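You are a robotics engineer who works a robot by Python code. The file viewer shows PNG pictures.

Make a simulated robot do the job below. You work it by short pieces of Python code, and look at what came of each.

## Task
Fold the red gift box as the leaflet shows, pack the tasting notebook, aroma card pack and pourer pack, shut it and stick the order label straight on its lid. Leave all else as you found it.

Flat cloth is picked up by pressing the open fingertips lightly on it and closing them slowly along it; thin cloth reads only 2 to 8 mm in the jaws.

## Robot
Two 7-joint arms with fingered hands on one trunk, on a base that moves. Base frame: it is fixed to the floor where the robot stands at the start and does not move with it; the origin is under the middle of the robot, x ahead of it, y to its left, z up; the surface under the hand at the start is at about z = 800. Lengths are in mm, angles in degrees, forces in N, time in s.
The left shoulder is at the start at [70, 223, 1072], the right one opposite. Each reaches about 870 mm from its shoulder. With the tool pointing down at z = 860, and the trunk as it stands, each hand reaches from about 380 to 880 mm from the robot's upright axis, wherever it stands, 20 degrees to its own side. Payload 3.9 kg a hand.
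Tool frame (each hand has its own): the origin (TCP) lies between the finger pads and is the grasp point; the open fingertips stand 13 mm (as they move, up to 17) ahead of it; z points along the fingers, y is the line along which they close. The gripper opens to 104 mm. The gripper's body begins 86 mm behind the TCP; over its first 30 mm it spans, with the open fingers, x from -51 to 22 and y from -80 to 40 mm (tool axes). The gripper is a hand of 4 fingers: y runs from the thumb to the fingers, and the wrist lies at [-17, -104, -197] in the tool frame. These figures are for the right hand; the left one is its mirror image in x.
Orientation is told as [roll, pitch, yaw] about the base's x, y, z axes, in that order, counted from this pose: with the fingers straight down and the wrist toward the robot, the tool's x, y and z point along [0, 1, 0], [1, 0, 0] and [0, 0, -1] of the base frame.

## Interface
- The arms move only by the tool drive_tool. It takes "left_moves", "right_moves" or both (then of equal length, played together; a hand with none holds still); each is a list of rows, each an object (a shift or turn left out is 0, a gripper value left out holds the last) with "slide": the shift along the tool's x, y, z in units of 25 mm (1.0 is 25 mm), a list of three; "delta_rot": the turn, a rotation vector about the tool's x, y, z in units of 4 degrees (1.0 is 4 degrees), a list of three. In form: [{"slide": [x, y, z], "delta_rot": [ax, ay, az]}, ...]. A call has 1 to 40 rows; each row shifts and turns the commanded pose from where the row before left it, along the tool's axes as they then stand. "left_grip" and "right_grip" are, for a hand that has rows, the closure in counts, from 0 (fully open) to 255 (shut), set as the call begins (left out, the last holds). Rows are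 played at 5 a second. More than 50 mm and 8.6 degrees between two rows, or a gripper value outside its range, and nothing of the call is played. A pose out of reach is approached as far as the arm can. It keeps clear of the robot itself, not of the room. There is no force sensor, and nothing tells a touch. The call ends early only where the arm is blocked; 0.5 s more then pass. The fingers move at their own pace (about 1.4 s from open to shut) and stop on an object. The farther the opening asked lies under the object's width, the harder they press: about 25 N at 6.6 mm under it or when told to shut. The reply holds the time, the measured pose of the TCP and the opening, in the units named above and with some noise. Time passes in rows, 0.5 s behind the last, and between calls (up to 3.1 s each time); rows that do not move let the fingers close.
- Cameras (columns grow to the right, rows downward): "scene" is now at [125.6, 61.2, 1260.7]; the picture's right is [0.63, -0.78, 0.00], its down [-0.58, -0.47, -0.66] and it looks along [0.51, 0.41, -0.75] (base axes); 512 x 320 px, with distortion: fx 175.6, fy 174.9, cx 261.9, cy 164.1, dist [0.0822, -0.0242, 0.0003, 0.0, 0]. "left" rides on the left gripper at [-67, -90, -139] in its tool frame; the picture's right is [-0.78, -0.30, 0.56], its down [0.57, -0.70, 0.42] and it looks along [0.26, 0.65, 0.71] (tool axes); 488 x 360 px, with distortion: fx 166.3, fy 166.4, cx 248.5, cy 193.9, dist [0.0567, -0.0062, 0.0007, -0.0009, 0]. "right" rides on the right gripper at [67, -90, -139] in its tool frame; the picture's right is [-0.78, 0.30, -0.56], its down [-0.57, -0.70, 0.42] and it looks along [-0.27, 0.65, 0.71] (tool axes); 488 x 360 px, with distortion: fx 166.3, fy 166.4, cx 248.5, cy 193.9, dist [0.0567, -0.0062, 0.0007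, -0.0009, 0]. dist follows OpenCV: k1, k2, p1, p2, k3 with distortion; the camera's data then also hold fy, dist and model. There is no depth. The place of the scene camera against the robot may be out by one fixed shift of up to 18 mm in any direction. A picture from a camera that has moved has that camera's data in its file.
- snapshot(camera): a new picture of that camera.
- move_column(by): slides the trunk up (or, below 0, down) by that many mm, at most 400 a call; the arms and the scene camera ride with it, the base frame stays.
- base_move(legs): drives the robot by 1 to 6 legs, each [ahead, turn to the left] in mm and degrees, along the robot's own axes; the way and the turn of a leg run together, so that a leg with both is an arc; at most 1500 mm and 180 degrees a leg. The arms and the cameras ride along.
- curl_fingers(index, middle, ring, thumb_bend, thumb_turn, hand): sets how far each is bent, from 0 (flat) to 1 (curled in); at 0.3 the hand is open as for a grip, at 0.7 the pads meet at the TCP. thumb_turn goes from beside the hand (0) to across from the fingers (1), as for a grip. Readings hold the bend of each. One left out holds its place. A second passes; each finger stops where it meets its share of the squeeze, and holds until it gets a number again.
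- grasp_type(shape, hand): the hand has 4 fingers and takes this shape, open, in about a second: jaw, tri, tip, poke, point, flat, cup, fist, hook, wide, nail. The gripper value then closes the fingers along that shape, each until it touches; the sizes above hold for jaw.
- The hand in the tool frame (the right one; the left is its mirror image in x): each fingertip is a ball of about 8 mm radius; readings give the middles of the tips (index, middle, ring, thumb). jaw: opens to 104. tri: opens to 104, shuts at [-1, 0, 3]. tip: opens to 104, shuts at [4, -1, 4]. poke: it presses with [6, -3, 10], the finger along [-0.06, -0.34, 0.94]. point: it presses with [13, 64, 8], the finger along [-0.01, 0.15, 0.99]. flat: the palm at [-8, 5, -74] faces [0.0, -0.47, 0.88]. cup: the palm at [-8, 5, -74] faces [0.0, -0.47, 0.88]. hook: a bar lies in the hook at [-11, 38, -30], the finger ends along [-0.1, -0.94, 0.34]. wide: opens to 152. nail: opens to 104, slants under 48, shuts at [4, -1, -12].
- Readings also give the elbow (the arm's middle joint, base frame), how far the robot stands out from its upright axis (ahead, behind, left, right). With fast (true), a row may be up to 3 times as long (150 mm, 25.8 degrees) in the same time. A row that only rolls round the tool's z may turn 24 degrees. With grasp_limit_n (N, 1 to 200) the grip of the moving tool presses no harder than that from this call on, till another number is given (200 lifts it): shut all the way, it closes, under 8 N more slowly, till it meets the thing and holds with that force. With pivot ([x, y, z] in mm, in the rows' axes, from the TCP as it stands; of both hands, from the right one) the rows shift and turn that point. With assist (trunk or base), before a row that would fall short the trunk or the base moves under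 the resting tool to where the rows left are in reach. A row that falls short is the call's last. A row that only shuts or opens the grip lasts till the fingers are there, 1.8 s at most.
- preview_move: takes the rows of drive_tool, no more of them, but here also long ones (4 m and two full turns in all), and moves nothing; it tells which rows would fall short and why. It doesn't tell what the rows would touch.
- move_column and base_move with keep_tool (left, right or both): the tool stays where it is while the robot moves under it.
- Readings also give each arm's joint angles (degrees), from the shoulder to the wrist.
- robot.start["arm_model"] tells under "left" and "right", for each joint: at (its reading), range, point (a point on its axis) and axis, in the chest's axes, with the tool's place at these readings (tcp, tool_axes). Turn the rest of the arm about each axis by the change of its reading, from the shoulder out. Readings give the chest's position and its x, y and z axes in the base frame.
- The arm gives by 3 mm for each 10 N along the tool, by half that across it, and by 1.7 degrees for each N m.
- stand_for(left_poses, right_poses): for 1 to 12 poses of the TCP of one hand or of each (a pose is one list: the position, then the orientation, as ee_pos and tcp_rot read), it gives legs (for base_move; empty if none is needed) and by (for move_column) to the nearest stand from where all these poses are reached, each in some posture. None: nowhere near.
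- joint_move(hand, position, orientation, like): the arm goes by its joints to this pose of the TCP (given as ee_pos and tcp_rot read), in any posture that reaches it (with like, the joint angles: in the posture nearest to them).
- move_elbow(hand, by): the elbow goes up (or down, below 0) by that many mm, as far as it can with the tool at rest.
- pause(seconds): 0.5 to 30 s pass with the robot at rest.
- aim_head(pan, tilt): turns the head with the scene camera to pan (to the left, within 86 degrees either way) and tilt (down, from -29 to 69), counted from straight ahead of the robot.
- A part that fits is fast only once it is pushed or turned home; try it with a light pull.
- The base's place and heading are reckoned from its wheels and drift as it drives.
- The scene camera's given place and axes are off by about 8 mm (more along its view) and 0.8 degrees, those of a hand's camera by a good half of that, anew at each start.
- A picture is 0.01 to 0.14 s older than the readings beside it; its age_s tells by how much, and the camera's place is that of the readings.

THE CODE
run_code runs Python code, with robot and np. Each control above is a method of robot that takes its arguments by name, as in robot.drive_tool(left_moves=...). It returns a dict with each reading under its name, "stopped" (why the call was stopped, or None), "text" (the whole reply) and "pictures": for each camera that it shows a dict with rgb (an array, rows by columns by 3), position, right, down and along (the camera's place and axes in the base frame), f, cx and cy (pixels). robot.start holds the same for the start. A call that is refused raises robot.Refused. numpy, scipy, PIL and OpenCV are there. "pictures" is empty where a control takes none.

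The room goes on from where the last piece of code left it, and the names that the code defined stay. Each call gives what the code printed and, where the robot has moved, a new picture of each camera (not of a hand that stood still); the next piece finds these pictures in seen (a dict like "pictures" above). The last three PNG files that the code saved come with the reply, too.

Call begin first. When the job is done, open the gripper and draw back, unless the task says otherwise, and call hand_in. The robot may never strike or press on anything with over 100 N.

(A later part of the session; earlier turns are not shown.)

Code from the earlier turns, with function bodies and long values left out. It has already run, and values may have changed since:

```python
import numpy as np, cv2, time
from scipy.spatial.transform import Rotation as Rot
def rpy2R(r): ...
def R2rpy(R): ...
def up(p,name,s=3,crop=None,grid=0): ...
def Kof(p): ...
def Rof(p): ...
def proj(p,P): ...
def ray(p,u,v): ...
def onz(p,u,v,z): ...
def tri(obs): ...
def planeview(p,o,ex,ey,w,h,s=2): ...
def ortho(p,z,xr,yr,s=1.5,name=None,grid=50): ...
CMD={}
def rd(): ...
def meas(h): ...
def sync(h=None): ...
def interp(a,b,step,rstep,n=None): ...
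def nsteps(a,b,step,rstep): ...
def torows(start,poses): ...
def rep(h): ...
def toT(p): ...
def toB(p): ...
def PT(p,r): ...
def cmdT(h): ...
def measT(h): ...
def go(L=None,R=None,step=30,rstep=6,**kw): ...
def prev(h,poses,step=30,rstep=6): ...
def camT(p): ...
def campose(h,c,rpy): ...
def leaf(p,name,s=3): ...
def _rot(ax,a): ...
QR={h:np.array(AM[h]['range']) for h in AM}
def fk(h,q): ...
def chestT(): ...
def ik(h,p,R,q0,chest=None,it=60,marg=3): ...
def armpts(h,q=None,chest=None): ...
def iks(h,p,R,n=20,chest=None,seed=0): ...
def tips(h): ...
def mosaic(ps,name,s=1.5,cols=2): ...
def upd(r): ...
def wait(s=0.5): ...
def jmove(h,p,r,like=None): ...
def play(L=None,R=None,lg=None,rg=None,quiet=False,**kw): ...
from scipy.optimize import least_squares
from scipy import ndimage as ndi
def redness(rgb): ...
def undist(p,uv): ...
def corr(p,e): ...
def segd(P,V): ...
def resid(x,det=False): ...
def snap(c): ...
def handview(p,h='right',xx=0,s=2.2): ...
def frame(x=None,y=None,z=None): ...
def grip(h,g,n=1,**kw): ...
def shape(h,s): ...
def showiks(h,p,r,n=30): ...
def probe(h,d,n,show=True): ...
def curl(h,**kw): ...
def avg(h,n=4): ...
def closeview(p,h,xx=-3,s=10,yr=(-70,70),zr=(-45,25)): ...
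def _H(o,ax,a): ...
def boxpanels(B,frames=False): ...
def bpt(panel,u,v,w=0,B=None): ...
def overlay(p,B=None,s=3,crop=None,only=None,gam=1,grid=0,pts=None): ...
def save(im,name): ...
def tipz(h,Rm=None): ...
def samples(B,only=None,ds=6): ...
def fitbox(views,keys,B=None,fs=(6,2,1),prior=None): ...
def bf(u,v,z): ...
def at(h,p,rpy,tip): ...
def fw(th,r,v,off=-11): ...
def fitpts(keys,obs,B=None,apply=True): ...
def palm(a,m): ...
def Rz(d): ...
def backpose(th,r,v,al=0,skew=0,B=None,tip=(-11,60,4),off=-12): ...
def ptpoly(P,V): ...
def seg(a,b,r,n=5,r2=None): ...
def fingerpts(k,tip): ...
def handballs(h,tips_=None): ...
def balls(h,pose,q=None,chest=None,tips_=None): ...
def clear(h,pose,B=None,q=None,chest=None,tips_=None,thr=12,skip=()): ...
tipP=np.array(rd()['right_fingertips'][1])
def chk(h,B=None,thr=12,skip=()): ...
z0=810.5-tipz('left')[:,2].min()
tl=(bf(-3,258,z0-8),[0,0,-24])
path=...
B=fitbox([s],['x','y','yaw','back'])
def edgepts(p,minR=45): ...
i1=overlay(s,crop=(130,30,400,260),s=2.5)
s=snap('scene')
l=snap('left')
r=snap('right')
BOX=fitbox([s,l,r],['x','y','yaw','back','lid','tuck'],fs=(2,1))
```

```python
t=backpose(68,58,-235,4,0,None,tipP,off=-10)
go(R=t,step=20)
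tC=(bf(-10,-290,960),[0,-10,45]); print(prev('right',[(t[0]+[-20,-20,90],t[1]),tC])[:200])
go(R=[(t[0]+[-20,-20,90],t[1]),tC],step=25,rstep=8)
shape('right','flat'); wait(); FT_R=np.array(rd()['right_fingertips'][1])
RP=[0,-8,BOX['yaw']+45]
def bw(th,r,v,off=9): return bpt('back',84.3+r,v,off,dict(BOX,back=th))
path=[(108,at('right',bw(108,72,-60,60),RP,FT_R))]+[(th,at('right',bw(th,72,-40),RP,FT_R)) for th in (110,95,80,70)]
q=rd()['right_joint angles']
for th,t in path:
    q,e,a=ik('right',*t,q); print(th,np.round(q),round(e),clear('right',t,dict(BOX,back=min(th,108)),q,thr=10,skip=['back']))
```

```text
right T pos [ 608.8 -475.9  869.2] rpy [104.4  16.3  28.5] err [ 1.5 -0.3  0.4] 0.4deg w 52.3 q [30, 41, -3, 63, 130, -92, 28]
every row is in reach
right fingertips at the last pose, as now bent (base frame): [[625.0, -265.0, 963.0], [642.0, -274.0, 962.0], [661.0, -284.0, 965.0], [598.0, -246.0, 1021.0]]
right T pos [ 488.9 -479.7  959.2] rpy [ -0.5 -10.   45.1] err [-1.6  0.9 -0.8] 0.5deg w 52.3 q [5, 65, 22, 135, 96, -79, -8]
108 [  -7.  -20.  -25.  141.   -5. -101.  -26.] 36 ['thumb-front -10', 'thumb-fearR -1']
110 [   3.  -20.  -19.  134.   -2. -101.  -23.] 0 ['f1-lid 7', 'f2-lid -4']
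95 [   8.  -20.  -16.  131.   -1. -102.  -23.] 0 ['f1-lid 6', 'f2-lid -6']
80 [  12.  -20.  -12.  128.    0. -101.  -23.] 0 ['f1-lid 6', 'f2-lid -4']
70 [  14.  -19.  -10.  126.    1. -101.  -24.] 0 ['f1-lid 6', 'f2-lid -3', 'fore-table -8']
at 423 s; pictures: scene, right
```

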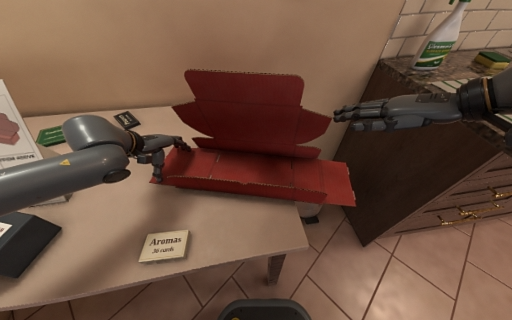

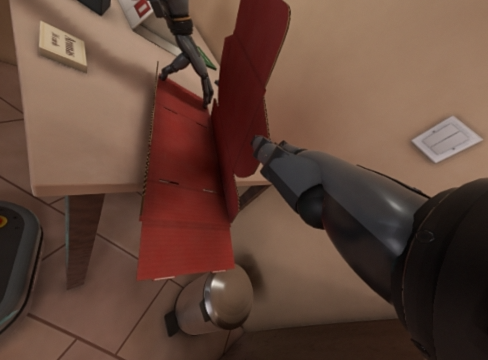

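```python
upd(robot.move_column(by=120,keep_tool='both')); rep('left'); rep('right')
def sim(h,poses,Bs=None,thr=10,skip=(),tips_=None,step=25,q=None,start=None,chest=None):
    if not isinstance(poses,list): poses=[poses]
    q=np.array(rd()[h+'_joint angles'] if q is None else q,float); cur=start or cmdT(h)
    for i,(p,R) in enumerate(poses):
        R=np.asarray(R,float); R=rpy2R(R) if R.shape==(3,) else R; nx=(np.array(p,float),R); worst={}; em=0
        B=Bs[i] if isinstance(Bs,list) else Bs
        for t in interp(cur,nx,step,10):
            q,e,a=ik(h,*t,q,chest=chest); em=max(em,e)
            for c_ in clear(h,t,B,q,chest,tips_,thr=thr,skip=skip):
                k,d=c_.split(); worst[k]=min(worst.get(k,99),int(d))
        cur=nx; print(' ',i,np.round(q).astype(int).tolist(),'ikerr %.0f'%em,'elb',np.round(armpts(h,q,chest)[0][3]).astype(int).tolist(),worst)
    return q
RP=[0,-8,BOX['yaw']+58]
path=[(108,at('right',bw(108,72,-90,40)+[0,-20,40],RP,FT_R)),(108,at('right',bw(108,70,-50,25),RP,FT_R))]+[(th,at('right',bw(th,70,-50,12),RP,FT_R)) for th in (105,90,72)]
sim('right',[t for _,t in path],[dict(BOX,back=a) for a in (108,108,105,90,72)])
```

```text
left T pos [635.   43.7 810.1] rpy [  0.2  -1.7 -24.3] err [ 2.3 -2.3  8.6] 1.7deg w 118.2 q [21, 80, -51, 117, 39, -35, 44]
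right T pos [ 489.9 -479.8  959.8] rpy [ -0.1 -10.   45.1] err [-0.6  0.8 -0.2] 0.1deg w 95.7 q [-8, 58, 11, 136, 83, -69, -18]
  0 [-3, 52, -19, 137, 52, -60, -4] ikerr 0 elb [97, -630, 982] {'f0-wingR': 4, 'f1-wingR': -8, 'f2-wingR': -9, 'f1-lid': 10, 'f2-lid': 5}
  1 [4, 43, -32, 130, 39, -59, 0] ikerr 0 elb [133, -597, 950] {'f2-back': -2, 'f2-lid': -3, 'f2-wingR': 0}
  2 [7, 43, -31, 128, 42, -59, -1] ikerr 0 elb [147, -597, 952] {'f1-back': 4, 'f1-lid': 7, 'f2-back': -9, 'f2-lid': -9, 'f2-wingR': 5}
  3 [10, 42, -30, 125, 44, -60, -2] ikerr 0 elb [162, -597, 954] {'f1-back': 4, 'f1-lid': 9, 'f2-back': -7, 'f2-lid': -5}
  4 [13, 42, -30, 121, 47, -60, -3] ikerr 0 elb [179, -595, 957] {'f1-back': 4, 'f1-lid': 9, 'f2-back': -7, 'f2-lid': -7}
at 425 s; pictures: scene
```

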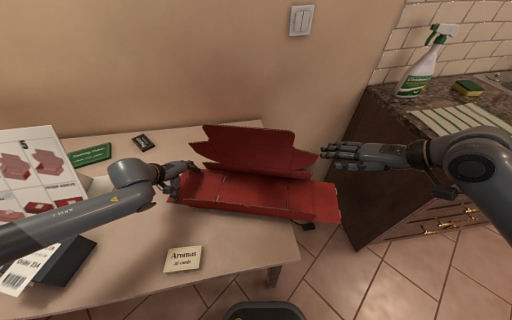

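```python
CMD['left']=(CMD['left'][0],CMD['left'][1])
FR=np.array(rd()['right_fingertips'][2])
path=[at('right',bf(-5,-130,930),RP,FR),at('right',bw(108,70,-60,25),RP,FR)]+[at('right',bw(th,70,-60,9),RP,FR) for th in (105,90,75)]
sim('right',path[:2])
go(R=path[:2],step=15); go(R=path[2:],step=5); wait(1)
s=snap('scene'); r=snap('right'); BOX['back']=77; BOX=fitbox([s,r],['x','y','yaw','back'])
go(R=[at('right',bw(th,70,-60,9),RP,FR) for th in (90,105)]+[path[1]],step=8); wait(1)
s=snap('scene'); r=snap('right'); BOX['back']=98; BOX=fitbox([s,r],['x','y','yaw','back'])
mosaic([overlay(s,crop=(130,50,400,250),s=2.5),overlay(r,s=1.5)],'a.png',1)
```

```text
0 [-8, -20, -5, 141, 16, -108, -47] ikerr 13 elb [116, -308, 897] {'f0-wingR': 9, 'f1-wingR': -4, 'f2-wingR': -7}
  1 [-11, -20, -13, 127, 11, -89, -47] ikerr 0 elb [103, -302, 900] {}
right T pos [ 471.4 -332.3  863.1] rpy [ -0.8 -11.7  43.1] err [-29.4 -26.2  37.9] 3.8deg w 0.0 q [-68, 144, 35, 120, -70, -12, 168]
Traceback (most recent call last):
  File "code63", line 6, in <module>
    go(R=path[:2],step=15); go(R=path[2:],step=5); wait(1)
    ~~^^^^^^^^^^^^^^^^^^^^
  File "code12", line 24, in play
    raise RuntimeError('move ended early')
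RuntimeError: move ended early
at 430 s; pictures: scene, right, left
```

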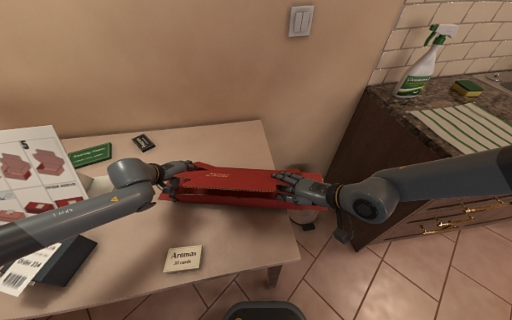

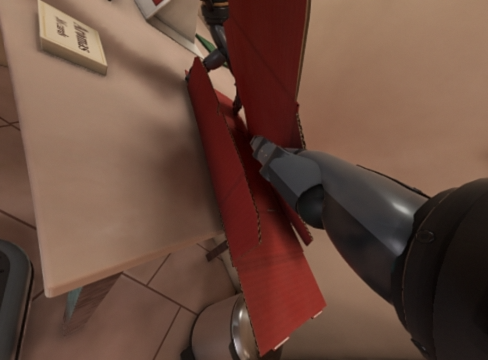

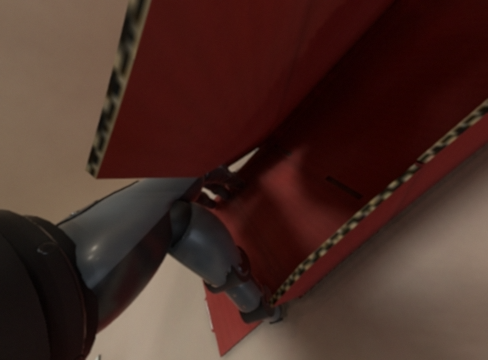

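```python
print(rd()['text'][-600:])
print(np.round(tips('right')),rd()['right_bend']); rep('left')
s=snap('scene'); r=snap('right'); l=snap('left')
mosaic([up(s,None,4,(140,130,340,250)),up(r,None,2,(130,0,380,360))],'a.png',1)
```

```text
oint angles: [-67.9, 144.3, 34.9, 119.5, -69.8, -12.0, 168.2]
right_elbow: [434.8, -499.3, 1295.3]
right hand out of reach, approached as far as the arm can: row 15 (row 15: joint 1, 2, 7 at its end (1 is at the shoulder); short by 7.0 mm and 0.0 degrees)
right joints allow a turn about the tool's z of: [0.0, 0.0]
trunk travel left (down, up): [-624.0, 316.0]
robot x, y, heading: [120.7, -146.2, 12.1]
stands out: [625.0, 235.0, 566.0, 497.0]
chest position: [118.3, -148.2, 1171.8]
chest axes: [[0.9768, 0.214, 0.0034], [-0.214, 0.9768, 0.0013], [-0.003, -0.002, 1.0]]
head pan, tilt: [0.0, 50.1]
[[ 524. -260.  903.]
 [ 554. -270.  912.]
 [ 564. -299.  905.]
 [ 475. -271.  920.]] [0.0, 0.0, 0.0, 0.7, 0.0]
left T pos [634.4  48.1 808.3] rpy [  0.5  -1.5 -23.4] err [1.7 2.  6.8] 1.7deg w 120.8 q [21, 80, -51, 117, 38, -36, 45]
at 430 s; pictures: a.png
```

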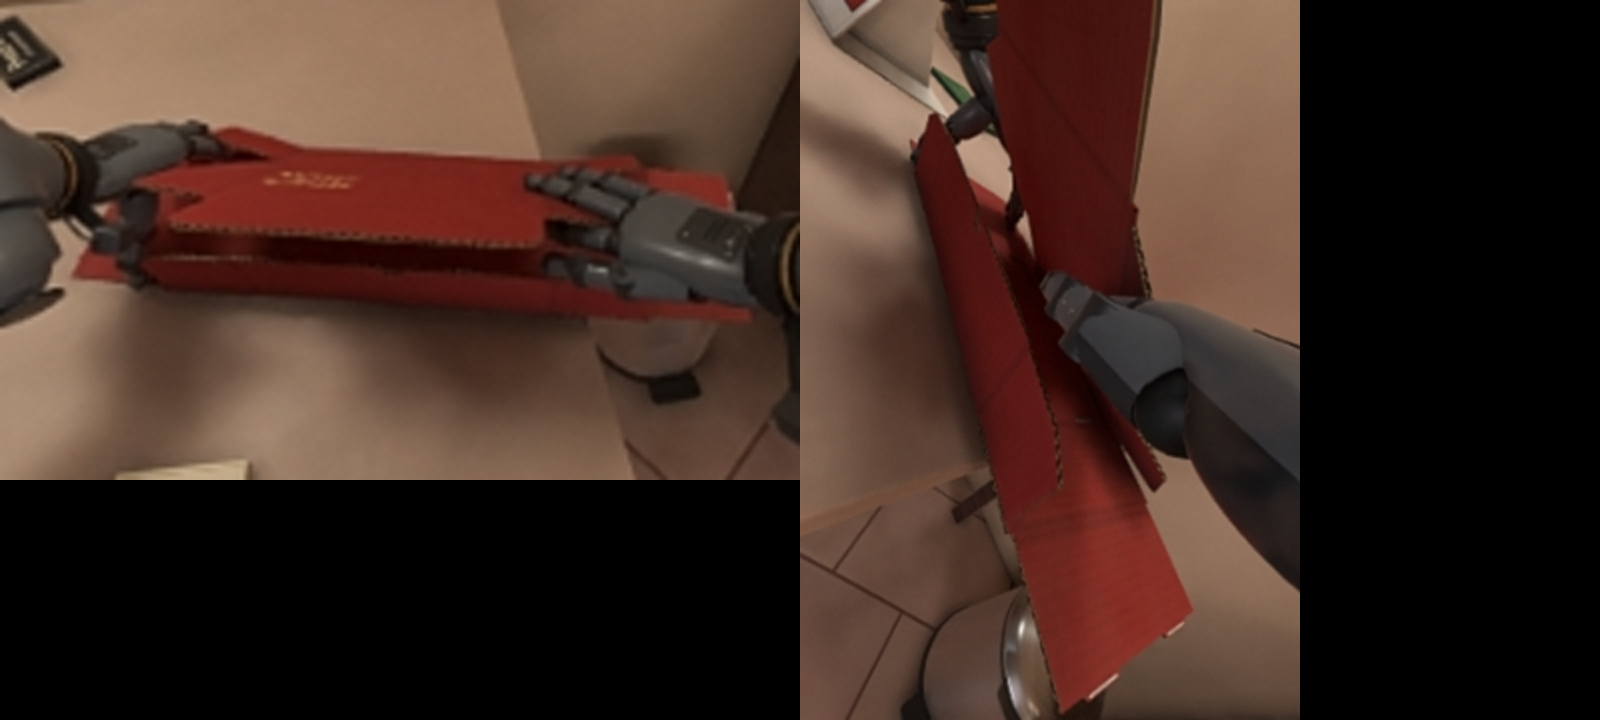

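```python
p,Rm=cmdT('right')
for d in ([-20,-70,25],[0,-70,25],[10,-70,10],[-30,-70,10],[20,-60,30]):
    print(d,prev('right',[(p+np.array(d)*k/3,Rm) for k in (1,2,3,4,5)])[:150].replace('\n',' '))
```

```text
[-20, -70, 25] right hand would fall short: row 1, 2, 3, 4 (row 1: joint 1, 7 at its end (1 is at the shoulder); short by 9.0 mm and 1.0 degrees; another posture of 
[0, -70, 25] right hand would fall short: row 1, 2, 3, 4, 5 (row 1: joint 1, 7 at its end (1 is at the shoulder); short by 13.0 mm and 1.0 degrees; another posture
[10, -70, 10] right hand would fall short: row 1, 2, 3, 4, 5 (row 1: joint 1, 2, 7 at its end (1 is at the shoulder); short by 13.0 mm and 1.0 degrees; another post
[-30, -70, 10] right hand would fall short: row 2, 3, 4, 5 (row 2: joint 1, 7 at its end (1 is at the shoulder); short by 26.0 mm and 1.0 degrees; another posture of
[20, -60, 30] right hand would fall short: row 1, 2, 3, 4, 5 (row 1: joint 1, 7 at its end (1 is at the shoulder); short by 13.0 mm and 1.0 degrees; another posture
at 430 s; pictures: scene
```

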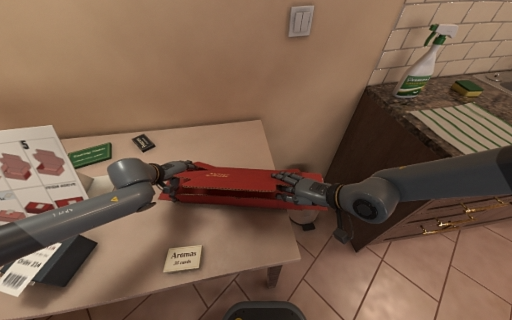

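```python
from scipy.optimize import minimize
c,C=chestT(); q0=np.array(rd()['right_joint angles']); p0,R0_=measT('right'); tp=np.array(rd()['right_fingertips'][1])
def fkT(h,q):
    c,C=chestT(); x,X,_,_=fk(h,q); return C@x+c,C@X
x0_,X0_=fkT('right',q0); tip0=x0_+X0_@tp
path=[];q=q0.copy()
for k in range(1,9):
    tgt=tip0+np.array([-25,-130,35])*k/8
    lo=np.minimum(QR['right'][:,0]+2+1.5*k,q0+2*k); hi=np.maximum(QR['right'][:,1]-2-1.5*k,q0-2*k); lo=np.where(q0<QR['right'][:,0]+15,lo,QR['right'][:,0]+10); hi=np.where(q0>QR['right'][:,1]-15,hi,QR['right'][:,1]-10)
    def f(qq):
        x,X=fkT('right',qq); return np.r_[(x+X@tp-tgt),np.degrees(Rot.from_matrix(X@X0_.T).as_rotvec())*0.5,(qq-q)*0.1]
    q=least_squares(f,np.clip(q,lo+1e-3,hi-1e-3),bounds=(lo,hi)).x; x,X=fkT('right',q); path.append((x+p0-x0_,X@X0_.T@R0_))
    print(np.round(q),np.round(x+X@tp-tgt,1),np.round(R2rpy(X)))
print(prev('right',path)[:200])
```

```text
[-66. 141.  33. 121. -72. -11. 168.] [-0.  0. -0.] [ -1. -12.  42.]
[-64. 137.  31. 122. -72. -10. 167.] [-0.   0.1 -0. ] [ -2. -11.  42.]
[-62. 133.  29. 124. -73.  -8. 165.] [-0.   0.1 -0. ] [ -3. -11.  41.]
[-60. 129.  27. 125. -75.  -5. 164.] [-0.   0.1 -0. ] [ -4. -11.  40.]
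[-58. 123.  26. 126. -76.  -1. 162.] [-0.   0.1 -0. ] [ -4. -10.  39.]
[-56. 117.  25. 126. -74.   3. 157.] [-0.1  0.2  0. ] [ -5. -10.  38.]
[-54. 111.  23. 127. -67.   9. 145.] [-0.1  0.1  0.1] [-4. -8. 38.]
[-49. 104.  18. 125. -58.  15. 131.] [-0.1  0.1  0.1] [-3. -8. 40.]
every row is in reach
right fingertips at the last pose, as now bent (base frame): [[606.0, -198.0, 933.0], [637.0, -198.0, 939.0], [654.0, -225.0, 936.0], [562.0, -219.0, 953.0]]
at 430 s; pictures: scene
```

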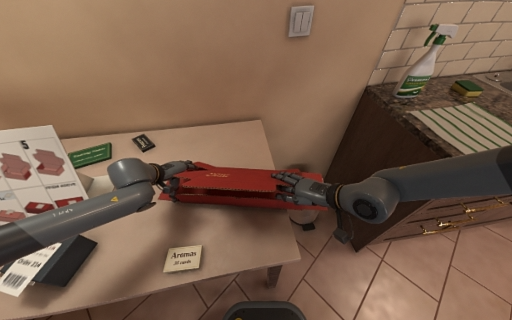

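```python
go(R=path,step=9); wait(1)
s=snap('scene'); r=snap('right'); l=snap('left'); BOX.update(back=110,yaw=-11,x=590,y=-185)
BOX=fitbox([s,r,l],['x','y','yaw','back','lid'])
mosaic([overlay(s,crop=(130,80,380,250),s=3),overlay(r,s=1.5)],'a.png',1)
```

```text
right T pos [ 448.  -456.6  903.1] rpy [-2.6 -4.5 40. ] err [ 6.9  2.7 -0.8] 3.9deg w 0.0 q [-37, 109, 9, 125, -61, 18, 140]
{'x': 616.1, 'y': -166.9, 'yaw': -7.8, 'back': 127.4, 'lid': -8.0} median px 1.94 n 873
at 436 s; pictures: scene, right, left, a.png
```

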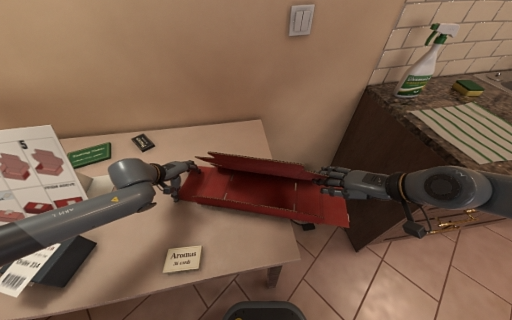

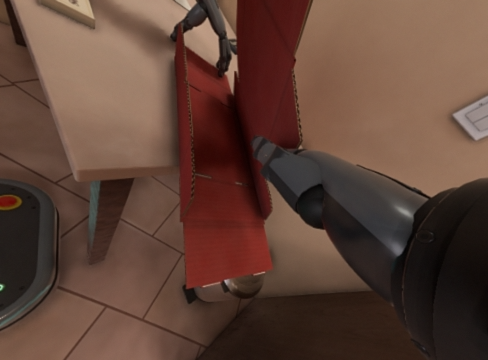

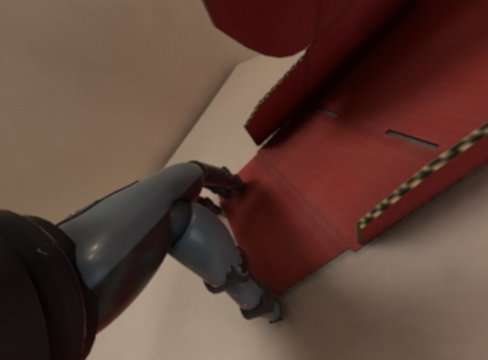

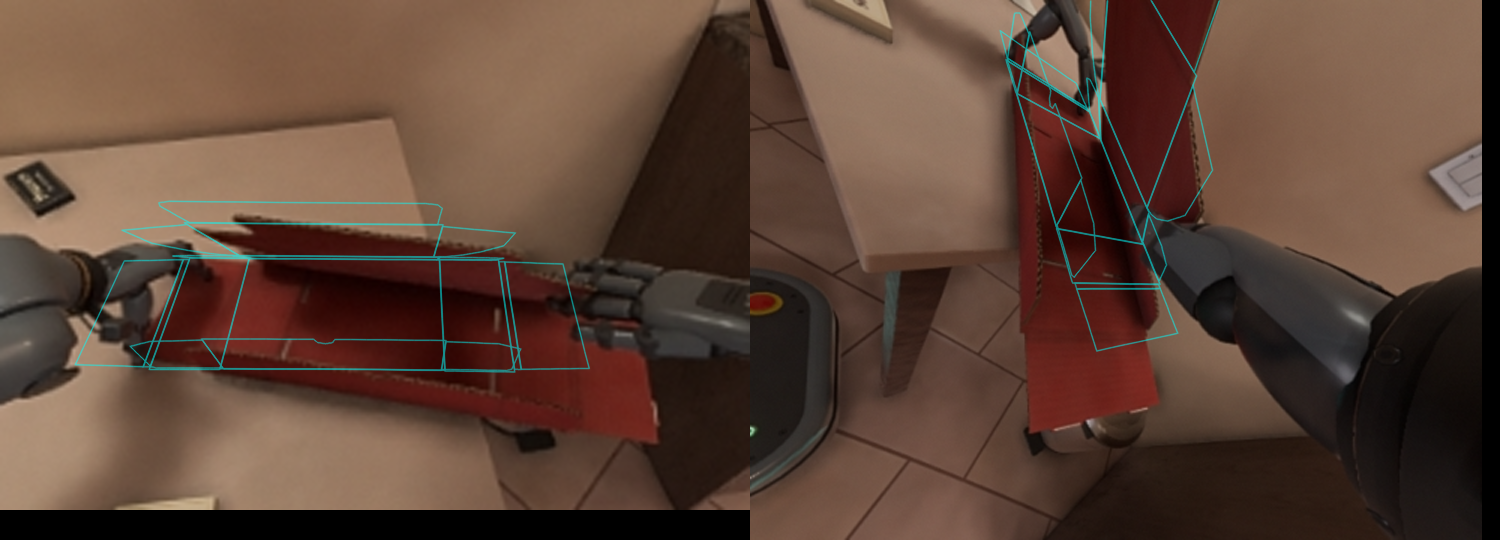

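```python
BOX.update(x=560,y=-240,yaw=-19,back=120,lid=0)
fitpts(['x','y','yaw'],[(s,'inR',-78.5,-298.6,130+657/3,80+441/3),(r,'inR',-78.5,-298.6,(1030-750)/1.5,431/1.5),(r,'inR',78.5,-298.6,(1158-750)/1.5,403/1.5),(l,'sideL',-85,212.5,359,251)])
BOX=fitbox([s,r,l],['x','y','yaw','back','lid'],fs=(2,1))
mosaic([overlay(s,crop=(160,130,380,250),s=4,pts=tips('right')),overlay(r,s=3,crop=(170,60,370,220),pts=tips('right'))],'a.png',1)
def tobox(P):
    a=np.radians(BOX['yaw']); d=np.asarray(P,float)-[BOX['x'],BOX['y'],0]; return np.round(d@Rz(BOX['yaw']),1)
print(tobox(tips('right')),tobox(tips('left')),tobox(boxpanels(BOX)['wingR']))
```

```text
{'x': 568.4, 'y': -229.3, 'yaw': -16.9} res mm [ 0.2 -1.2  0.7  0.8 -1.   0.4  0.9  2.7  0.1 -2.   0.5 -0.4]
{'x': 568.1, 'y': -230.6, 'yaw': -17.1, 'back': 120.4, 'lid': 0.4} median px 0.42 n 873
[[ -13.5 -165.9  930.4]
 [  16.2 -169.   931.5]
 [  35.2 -191.6  934.9]
 [ -56.9 -183.7  952.8]] [[ 44.3 257.3 808.3]
 [ 54.8 280.9 809.3]
 [ 45.3 306.3 808.6]
 [-83.2 287.2 806.2]] [[  42.5 -119.   873.3]
 [  40.9 -134.   875.9]
 [  36.3 -150.   883.6]
 [  25.1 -171.   902.5]
 [   6.9 -191.6  933. ]
 [ -24.4 -191.6  985.5]
 [ -37.4 -119.  1007.3]]
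at 436 s; pictures: a.png
```

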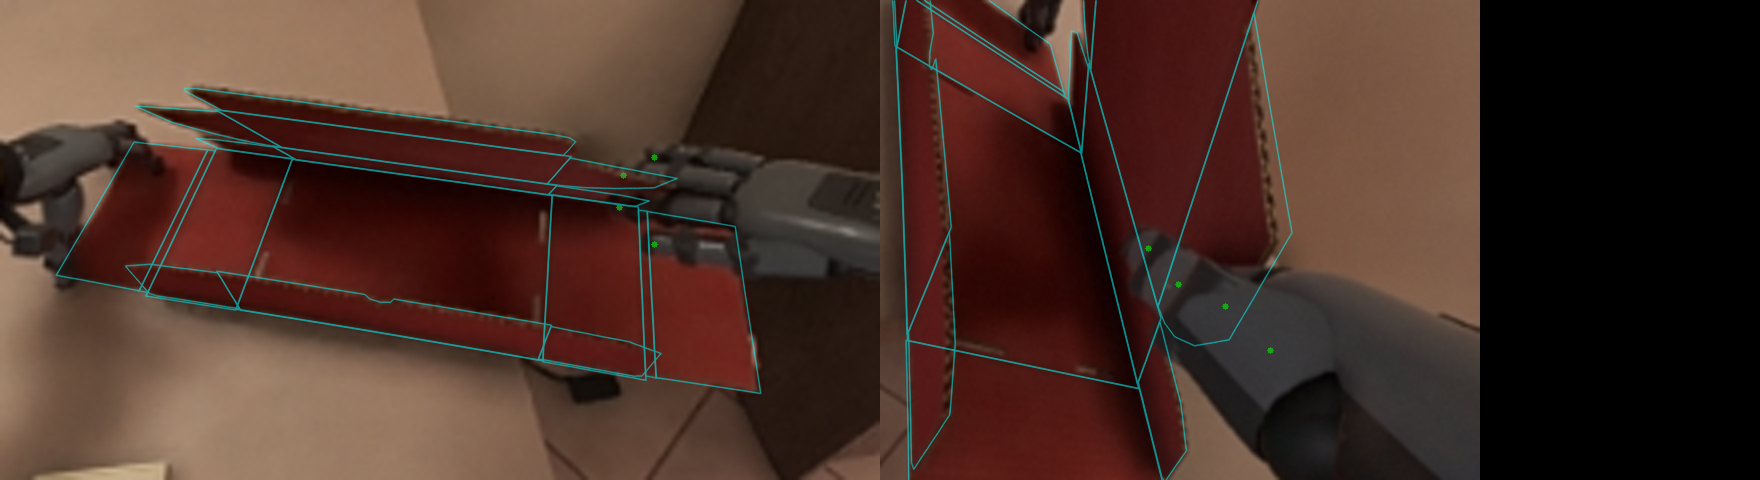

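```python
sync('right'); p,Rm=cmdT('right'); d=Rz(BOX['yaw'])@np.array([0,-60,0])
t=[(p+d*k/4,Rm) for k in (1,2,3,4)]
print(prev('right',t)[:150])
go(R=t,step=8); wait(1)
s=snap('scene'); r=snap('right'); l=snap('left')
BOX=fitbox([s,r,l],['x','y','yaw','back','lid'],fs=(4,2,1))
mosaic([overlay(s,crop=(130,80,380,250),s=3),overlay(r,s=1.5)],'a.png',1)
```

```text
every row is in reach
right fingertips at the last pose, as now bent (base frame): [[607.0, -260.0, 930.0], [636.0, -263.0, 931.0], [656.0, -285.0, 93
right T pos [ 429.9 -515.4  902.8] rpy [-2.6 -4.5 40.1] err [-0.6 -1.8 -0.5] 0.0deg w 0.0 q [-45, 90, 21, 120, -67, 34, 130]
{'x': 568.1, 'y': -230.7, 'yaw': -17.1, 'back': 111.6, 'lid': 1.1} median px 0.46 n 1027
at 439 s; pictures: scene, right, a.png
```

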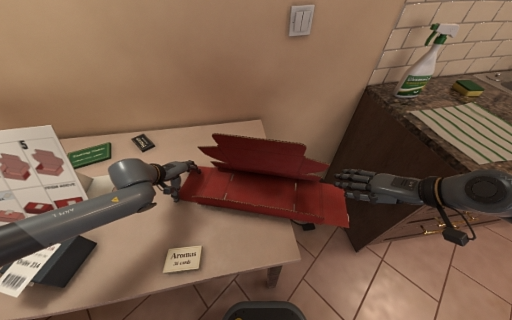

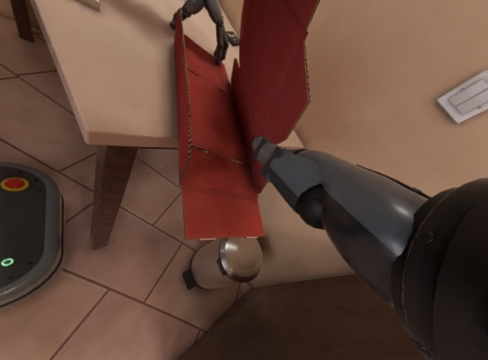

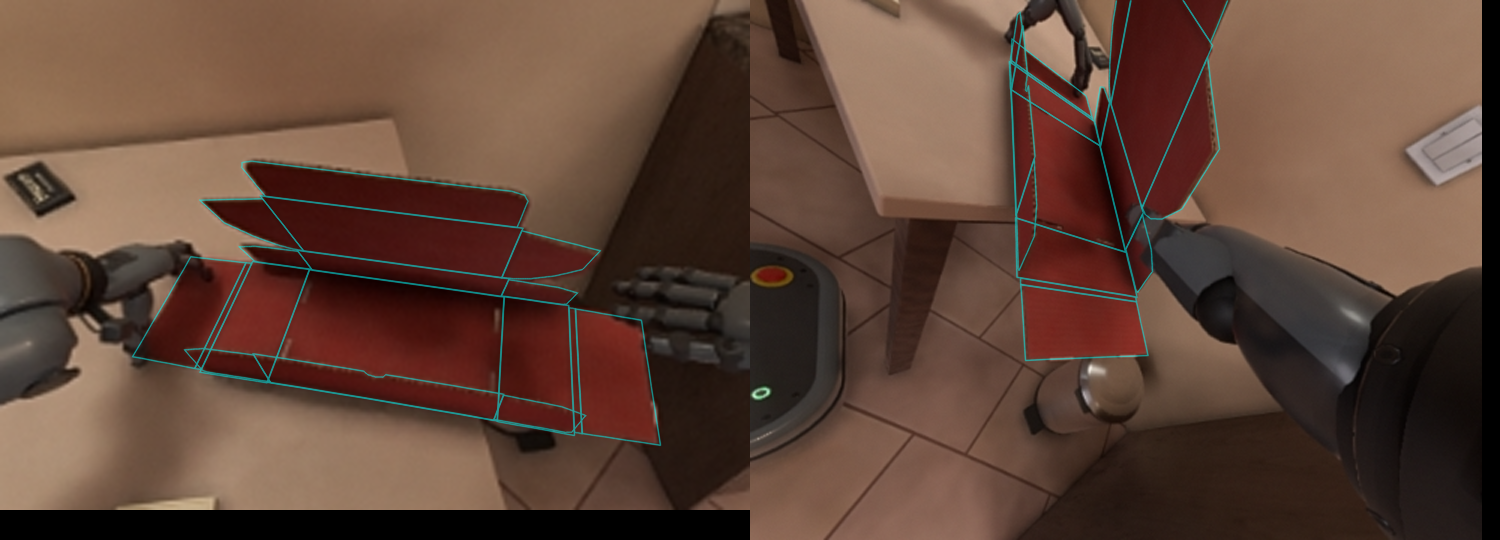

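```python
p,Rm=cmdT('right'); t=[(p+[10,-10,60],Rm),(p+[20,-20,130],Rm)]; print(prev('right',t)[:100]); go(R=t,step=20)
upd(robot.move_column(by=100,keep_tool='left')); sync('right'); rep('left')
shape('right','jaw'); grip('right',120)
t=(bf(-130,-190,1010),[0,0,-10])
q,e,a=ik('right',*t,[20,50,-35,125,20,-70,70]); print(np.round(q),e)
jmove('right',*t,like=q)
yb=BOX['yaw']
path=[(bf(-100,-40,960),[0,0,yb]),(bf(-92,-40,862),[0,0,yb])]
sim('right',path)
Bn=dict(BOX,x=640,y=-160,yaw=0)
print(prev('right',path+[([548,-200,862],[0,0,0])])[:100])
```

```text
every row is in reach
right fingertips at the last pose, as now bent (base frame): [[632.0, -272.0, 
right T pos [ 450.3 -535.7 1035.2] rpy [-2.6 -4.5 40.1] err [-0.2 -2.1  1.9] 0.0deg w 0.0 q [-43, 89, 43, 116, -62, 55, 139]
left T pos [634.6  41.  806.9] rpy [  0.1  -1.8 -24.4] err [ 1.9 -5.   5.4] 1.8deg w 114.5 q [17, 66, -54, 102, 27, -29, 44]
[-26. -20. -42. 141. -44. -94.   2.] 53.40238709228005
Traceback (most recent call last):
  File "code70", line 7, in <module>
    jmove('right',*t,like=q)
    ~~~~~^^^^^^^^^^^^^^^^^^^
  File "code11", line 21, in jmove
    x=upd(robot.joint_move(**a)); CMD[h]=(P,Rm); rep(h); return x
          ~~~~~~~~~~~~~~~~^^^^^
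Refused: it found no way there; nothing moved
at 446 s; pictures: scene, right
```

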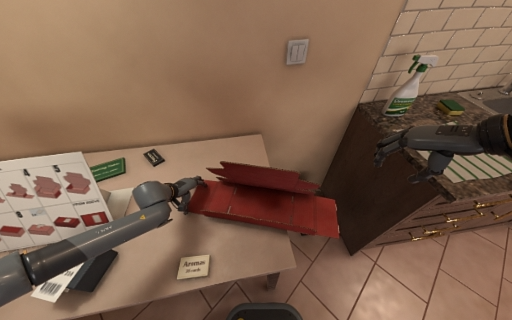

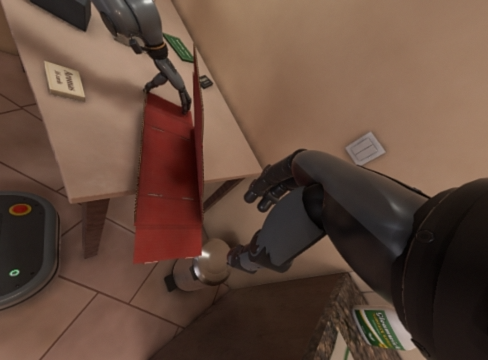

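```python
p,Rm=cmdT('left'); go(L=(p+[0,0,60],Rm),step=15)
r=upd(robot.base_move(legs=[[-90,0]],keep_tool='both')); sync(); print(chestT()[0]); rep('left'); rep('right')
s=snap('scene'); r=snap('right'); l=snap('left')
BOX=fitbox([s,r,l],['x','y','yaw','back','lid'],fs=(4,2,1))
t=(bf(-100,-60,980),[0,0,-15])
showiks('right',*t,16)
q,e,a=ik('right',*t,[30,50,-45,125,20,-70,70]); print(np.round(q),e,clear('right',t,None,q,thr=30))
```

```text
left T pos [632.   44.9 859.3] rpy [ -0.1  -0.1 -24.2] err [-0.7 -1.2 -2.2] 0.2deg w 120.2 q [19, 74, -53, 111, 35, -34, 43]
[ -22.6624527  -168.71358344 1271.4       ]
left T pos [632.8  45.9 859.4] rpy [ -0.1   0.  -24.1] err [0. 0. 0.] 0.0deg w 120.2 q [34, 63, -57, 93, 49, -36, 30]
right T pos [ 453.6 -534.3 1134.9] rpy [-2.4 -4.3 40.2] err [0. 0. 0.] 0.0deg w 56.5 q [-40, 114, 28, 102, -37, 41, 124]
{'x': 569.8, 'y': -230.0, 'yaw': -17.0, 'back': 110.9, 'lid': 1.6} median px 0.31 n 856
   [2, -12, -18, 125, 155, 94, -166] elbow [66, -331, 992]
   [40, 38, -44, 118, -157, 98, -112] elbow [214, -558, 1111]
   [47, 42, -50, 117, -151, 96, -106] elbow [229, -568, 1141]
   [52, 46, -74, 127, 24, -94, 97] elbow [234, -576, 1161]
[  36.   35.  -60.  124.   12. -100.   82.] 0.03322385627353038 ['f1-tuck 27', 'f2-tuck 29']
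at 450 s; pictures: scene, left
```

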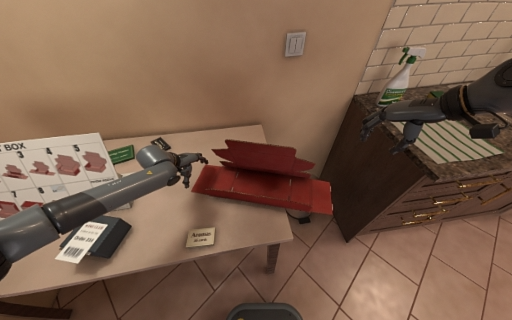

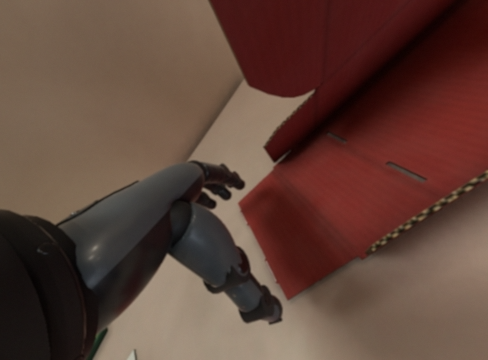

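```python
t=([440,-600,1130],[0,-10,0]); q,e,a=ik('right',*t,[20,60,-20,125,50,-80,40]); print(np.round(q),e)
jmove('right',*t,like=q)
yb=BOX['yaw']
path=[(bf(-140,-260,1000),[0,0,-10]),(bf(-110,-50,950),[0,0,yb]),(bf(-92,-40,905),[0,0,yb]),(bf(-92,-40,862),[0,0,yb])]
sim('right',path,thr=20); print(prev('right',path)[:100])
```

```text
[-12.  70.  20. 132.  61. -66.  26.] 0.005864484457366901
right T pos [ 440.4 -600.  1130.3] rpy [ -0.  -10.    0.1] err [0.4 0.  0.3] 0.1deg w 56.5 q [-12, 70, 21, 132, 61, -66, 25]
  0 [-63, 124, 37, 141, 35, -48, 99] ikerr 189 elb [75, -655, 1386] {}
  1 [-63, 144, 46, 141, 37, -49, 124] ikerr 189 elb [159, -601, 1411] {}
  2 [-63, 144, 41, 138, 31, -44, 127] ikerr 149 elb [159, -603, 1410] {}
  3 [-63, 144, 36, 138, 25, -41, 130] ikerr 176 elb [158, -604, 1408] {}
every row is in reach
right fingertips at the last pose, as now bent (base frame): [[558.0, -64.0, 8
at 453 s; pictures: scene, right
```

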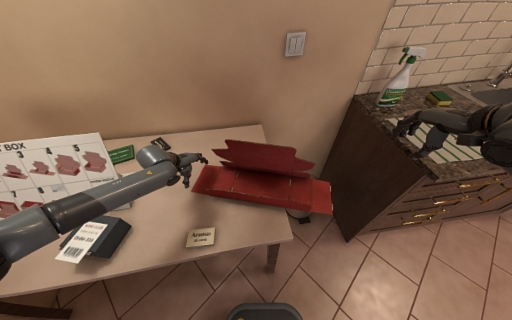

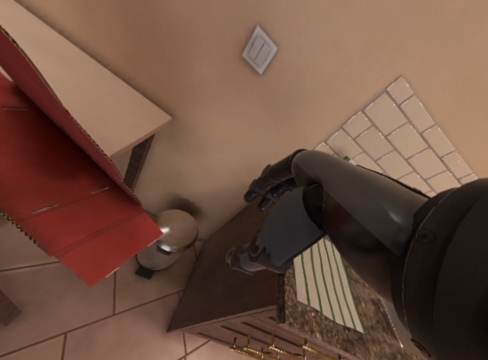

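```python
path=[([520,-580,980],[0,0,0]),(bf(-100,-230,925),[0,0,-5]),(bf(-98,-45,920),[0,0,yb]),(bf(-92,-40,862),[0,0,yb])]
sim('right',path,thr=20); print(prev('right',path)[:100])
```

```text
0 [13, 65, -20, 111, 49, -60, 29] ikerr 0 elb [71, -659, 1151] {}
  1 [-1, 55, -34, 134, 12, -72, 56] ikerr 0 elb [16, -626, 1090] {}
  2 [23, 22, -56, 113, -4, -95, 73] ikerr 0 elb [148, -490, 1024] {}
  3 [22, 22, -59, 104, -7, -86, 77] ikerr 0 elb [140, -488, 1019] {}
every row is in reach
right fingertips at the last pose, as now bent (base frame): [[558.0, -64.0, 8
at 453 s; pictures: scene
```

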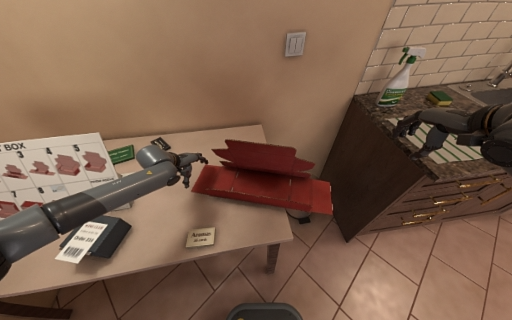

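```python
go(L=[([625,80,920],[0,0,-30]),([560,160,1000],[0,0,-40])],step=20)
go(R=path[:3],step=25); go(R=path[3],step=12)
grip('right',255,grasp_limit_n=20); wait()
BOX.update(x=590,y=-150,yaw=-5)
go(R=(bf(-91,-40,863),[0,0,-5]),step=6,rstep=1.5)
grip('right',120)
go(R=(bf(-98,-40,925),[0,0,-5]),step=15)
s=snap('scene'); r=snap('right'); l=snap('left')
BOX=fitbox([s,r,l],['x','y','yaw','back','lid'],fs=(6,2,1))
mosaic([overlay(s,crop=(150,110,350,240),s=3.6),overlay(l,s=1.5)],'a.png',1)
```

```text
left T pos [560.1 160.7 999.1] rpy [  0.2  -0.3 -39.7] err [ 0.1  0.7 -0.9] 0.5deg w 120.2 q [30, 98, -46, 110, 104, -35, -17]
right T pos [ 462.7 -244.8  920.2] rpy [  0.    0.  -16.8] err [-0.2 -0.4  0.2] 0.2deg w 56.5 q [21, 21, -55, 113, -6, -95, 71]
right T pos [ 471.5 -240.6  861.2] rpy [  0.    0.  -16.8] err [ 1.4  0.7 -0.8] 0.2deg w 56.5 q [20, 20, -58, 104, -8, -86, 75]
right T pos [ 495.2 -179.3  863.4] rpy [ 0.   0.  -5.1] err [-0.7  2.6  0.4] 0.1deg w 0.1 q [27, 16, -60, 97, -4, -80, 68]
right T pos [ 489.5 -180.3  924.5] rpy [ 0.   0.  -5.1] err [ 0.6  1.  -0.5] 0.1deg w 54.7 q [29, 16, -58, 105, -1, -89, 66]
{'x': 591.6, 'y': -155.4, 'yaw': -8.2, 'back': 113.5, 'lid': -1.4} median px 0.36 n 1041
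at 472 s; pictures: scene, right, left, a.png
```

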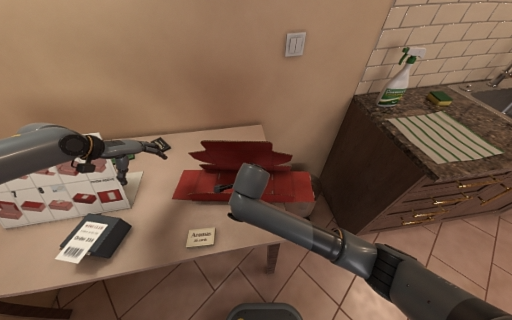

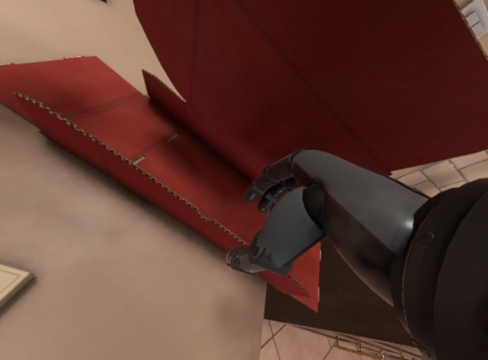

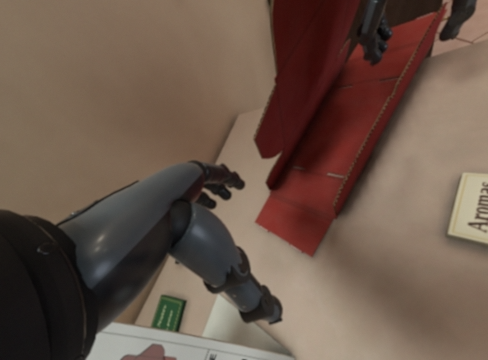

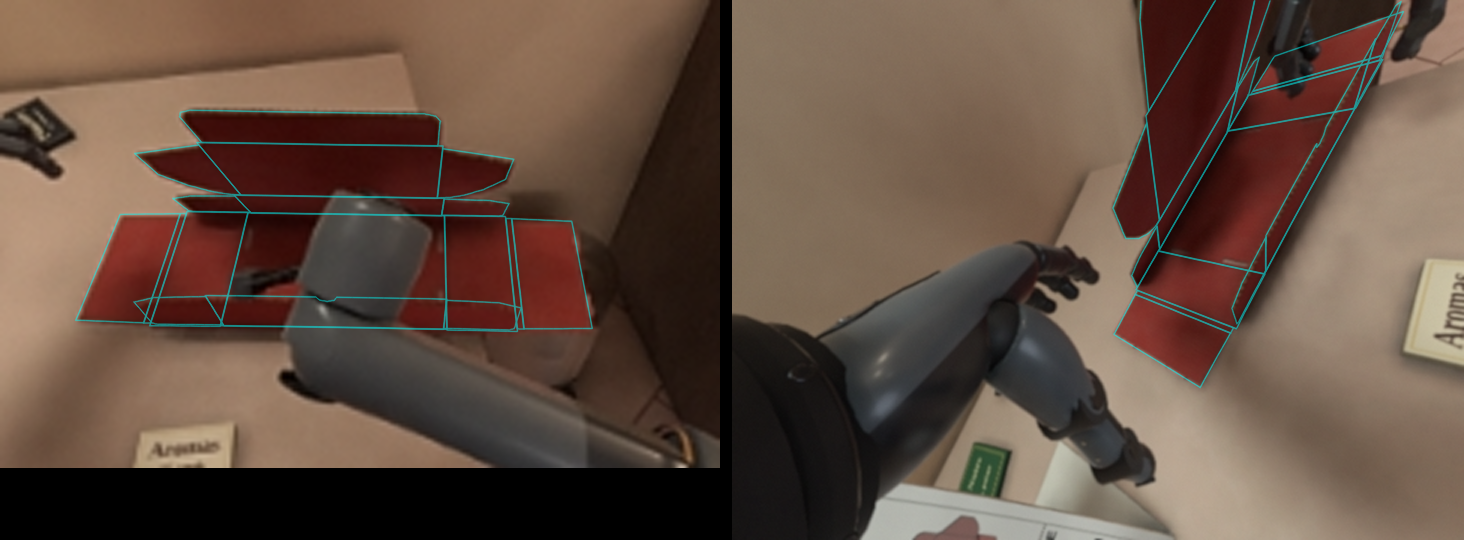

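```python
yb=BOX['yaw']
tl=(bf(-3,258,801.5),[0,0,yb-12])
pl=[(bf(-3,262,900),[0,0,yb-12]),(bf(-3,258,815),[0,0,yb-12])]
sim('left',pl,thr=8)
go(L=pl,step=20); go(L=tl,step=4)
go(R=(bf(-115,-10,930),[0,0,yb]),step=15)
shape('right','flat'); wait(); FT_R=np.array(rd()['right_fingertips'][1]); RP=[0,0,yb]
def lw(th,r,v,off=9): return bpt('back',84.3+r,v,off,dict(BOX,back=th))
path=[at('right',lw(th,125,-10),RP,FT_R) for th in (116,100,85,70,60)]
sim('right',path,[dict(BOX,back=a) for a in (112,100,85,70,60)],thr=8)
```

```text
0 [33, 73, -55, 99, 55, -35, 30] ikerr 0 elb [226, 288, 1205] {}
  1 [30, 63, -58, 87, 48, -29, 30] ikerr 0 elb [233, 264, 1156] {'f0-inL': 7, 'f1-inL': 7, 'thumb-inL': 7}
left T pos [625.2  99.3 814.5] rpy [ -0.1   0.  -20.1] err [-0.1 -1.2 -0.5] 0.1deg w 120.2 q [30, 63, -58, 87, 48, -29, 31]
left T pos [627.3  98.9 809. ] rpy [  0.2  -1.4 -20.2] err [ 2.  -1.6  7.5] 1.4deg w 120.4 q [29, 62, -58, 86, 46, -27, 31]
right T pos [ 478.5 -149.3  930.7] rpy [ 0.2 -0.3 -7.9] err [ 2.1 -0.4  0.7] 0.4deg w 54.7 q [32, 12, -61, 102, -2, -93, 72]
  0 [34, 9, -62, 92, -1, -85, 73] ikerr 0 elb [200, -422, 1039] {}
  1 [38, 9, -59, 87, 2, -84, 71] ikerr 0 elb [217, -416, 1052] {'f1-lid': 2}
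  2 [41, 7, -57, 81, 5, -81, 69] ikerr 0 elb [233, -408, 1065] {'f1-lid': 2}
  3 [45, 6, -56, 73, 7, -76, 67] ikerr 0 elb [247, -398, 1079] {'f1-lid': 2}
  4 [48, 4, -56, 66, 8, -72, 67] ikerr 0 elb [255, -389, 1088] {'f1-lid': 2}
at 479 s; pictures: scene, right, left
```

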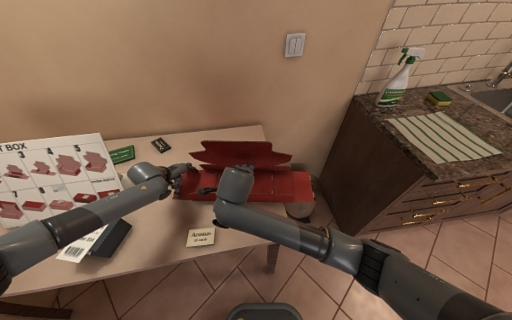

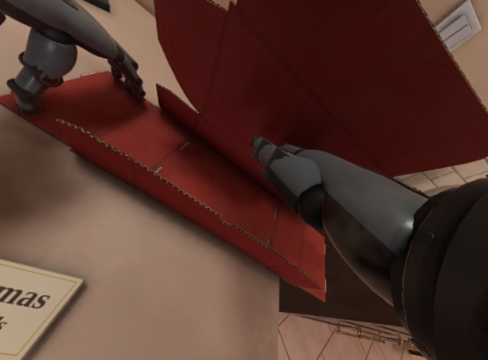

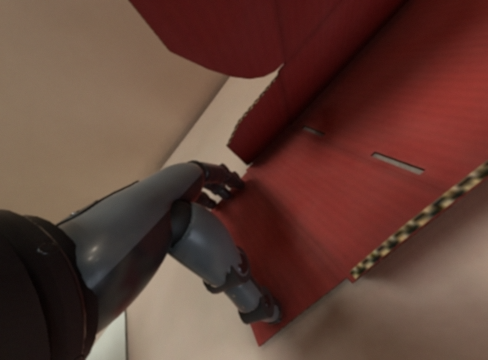

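```python
def look(keys,fs=(4,2,1),cams=('scene','right','left'),**init):
    global BOX,s,r,l
    BOX.update(init); s=snap('scene'); r=snap('right'); l=snap('left')
    BOX=fitbox([{'scene':s,'right':r,'left':l}[c] for c in cams],keys,fs=fs)
go(R=path[:4],step=6); wait(1)
look(['x','y','yaw','back','lid'],back=72)
go(R=[path[2],path[1],path[0]],step=8); wait(1.5)
look(['x','y','yaw','back','lid'],back=98,lid=0,fs=(8,3,1))
mosaic([overlay(s,crop=(150,90,350,230),s=3.6),overlay(l,s=1.5)],'a.png',1)
```

```text
right T pos [ 603.9 -155.4  903.8] rpy [ 0.1 -0.3 -7.9] err [0.1 0.3 0.4] 0.4deg w 96.1 q [47, 8, -59, 73, 9, -75, 70]
{'x': 589.2, 'y': -153.7, 'yaw': -8.9, 'back': 69.0, 'lid': -1.8} median px 0.49 n 1029
right T pos [ 507.  -141.1  891.7] rpy [ 0.2 -0.3 -8. ] err [-0.6  0.8  0.4] 0.4deg w 96.1 q [36, 11, -64, 92, 1, -85, 76]
{'x': 592.3, 'y': -155.8, 'yaw': -8.2, 'back': 83.6, 'lid': -2.6} median px 0.37 n 1098
at 491 s; pictures: scene, right, a.png
```

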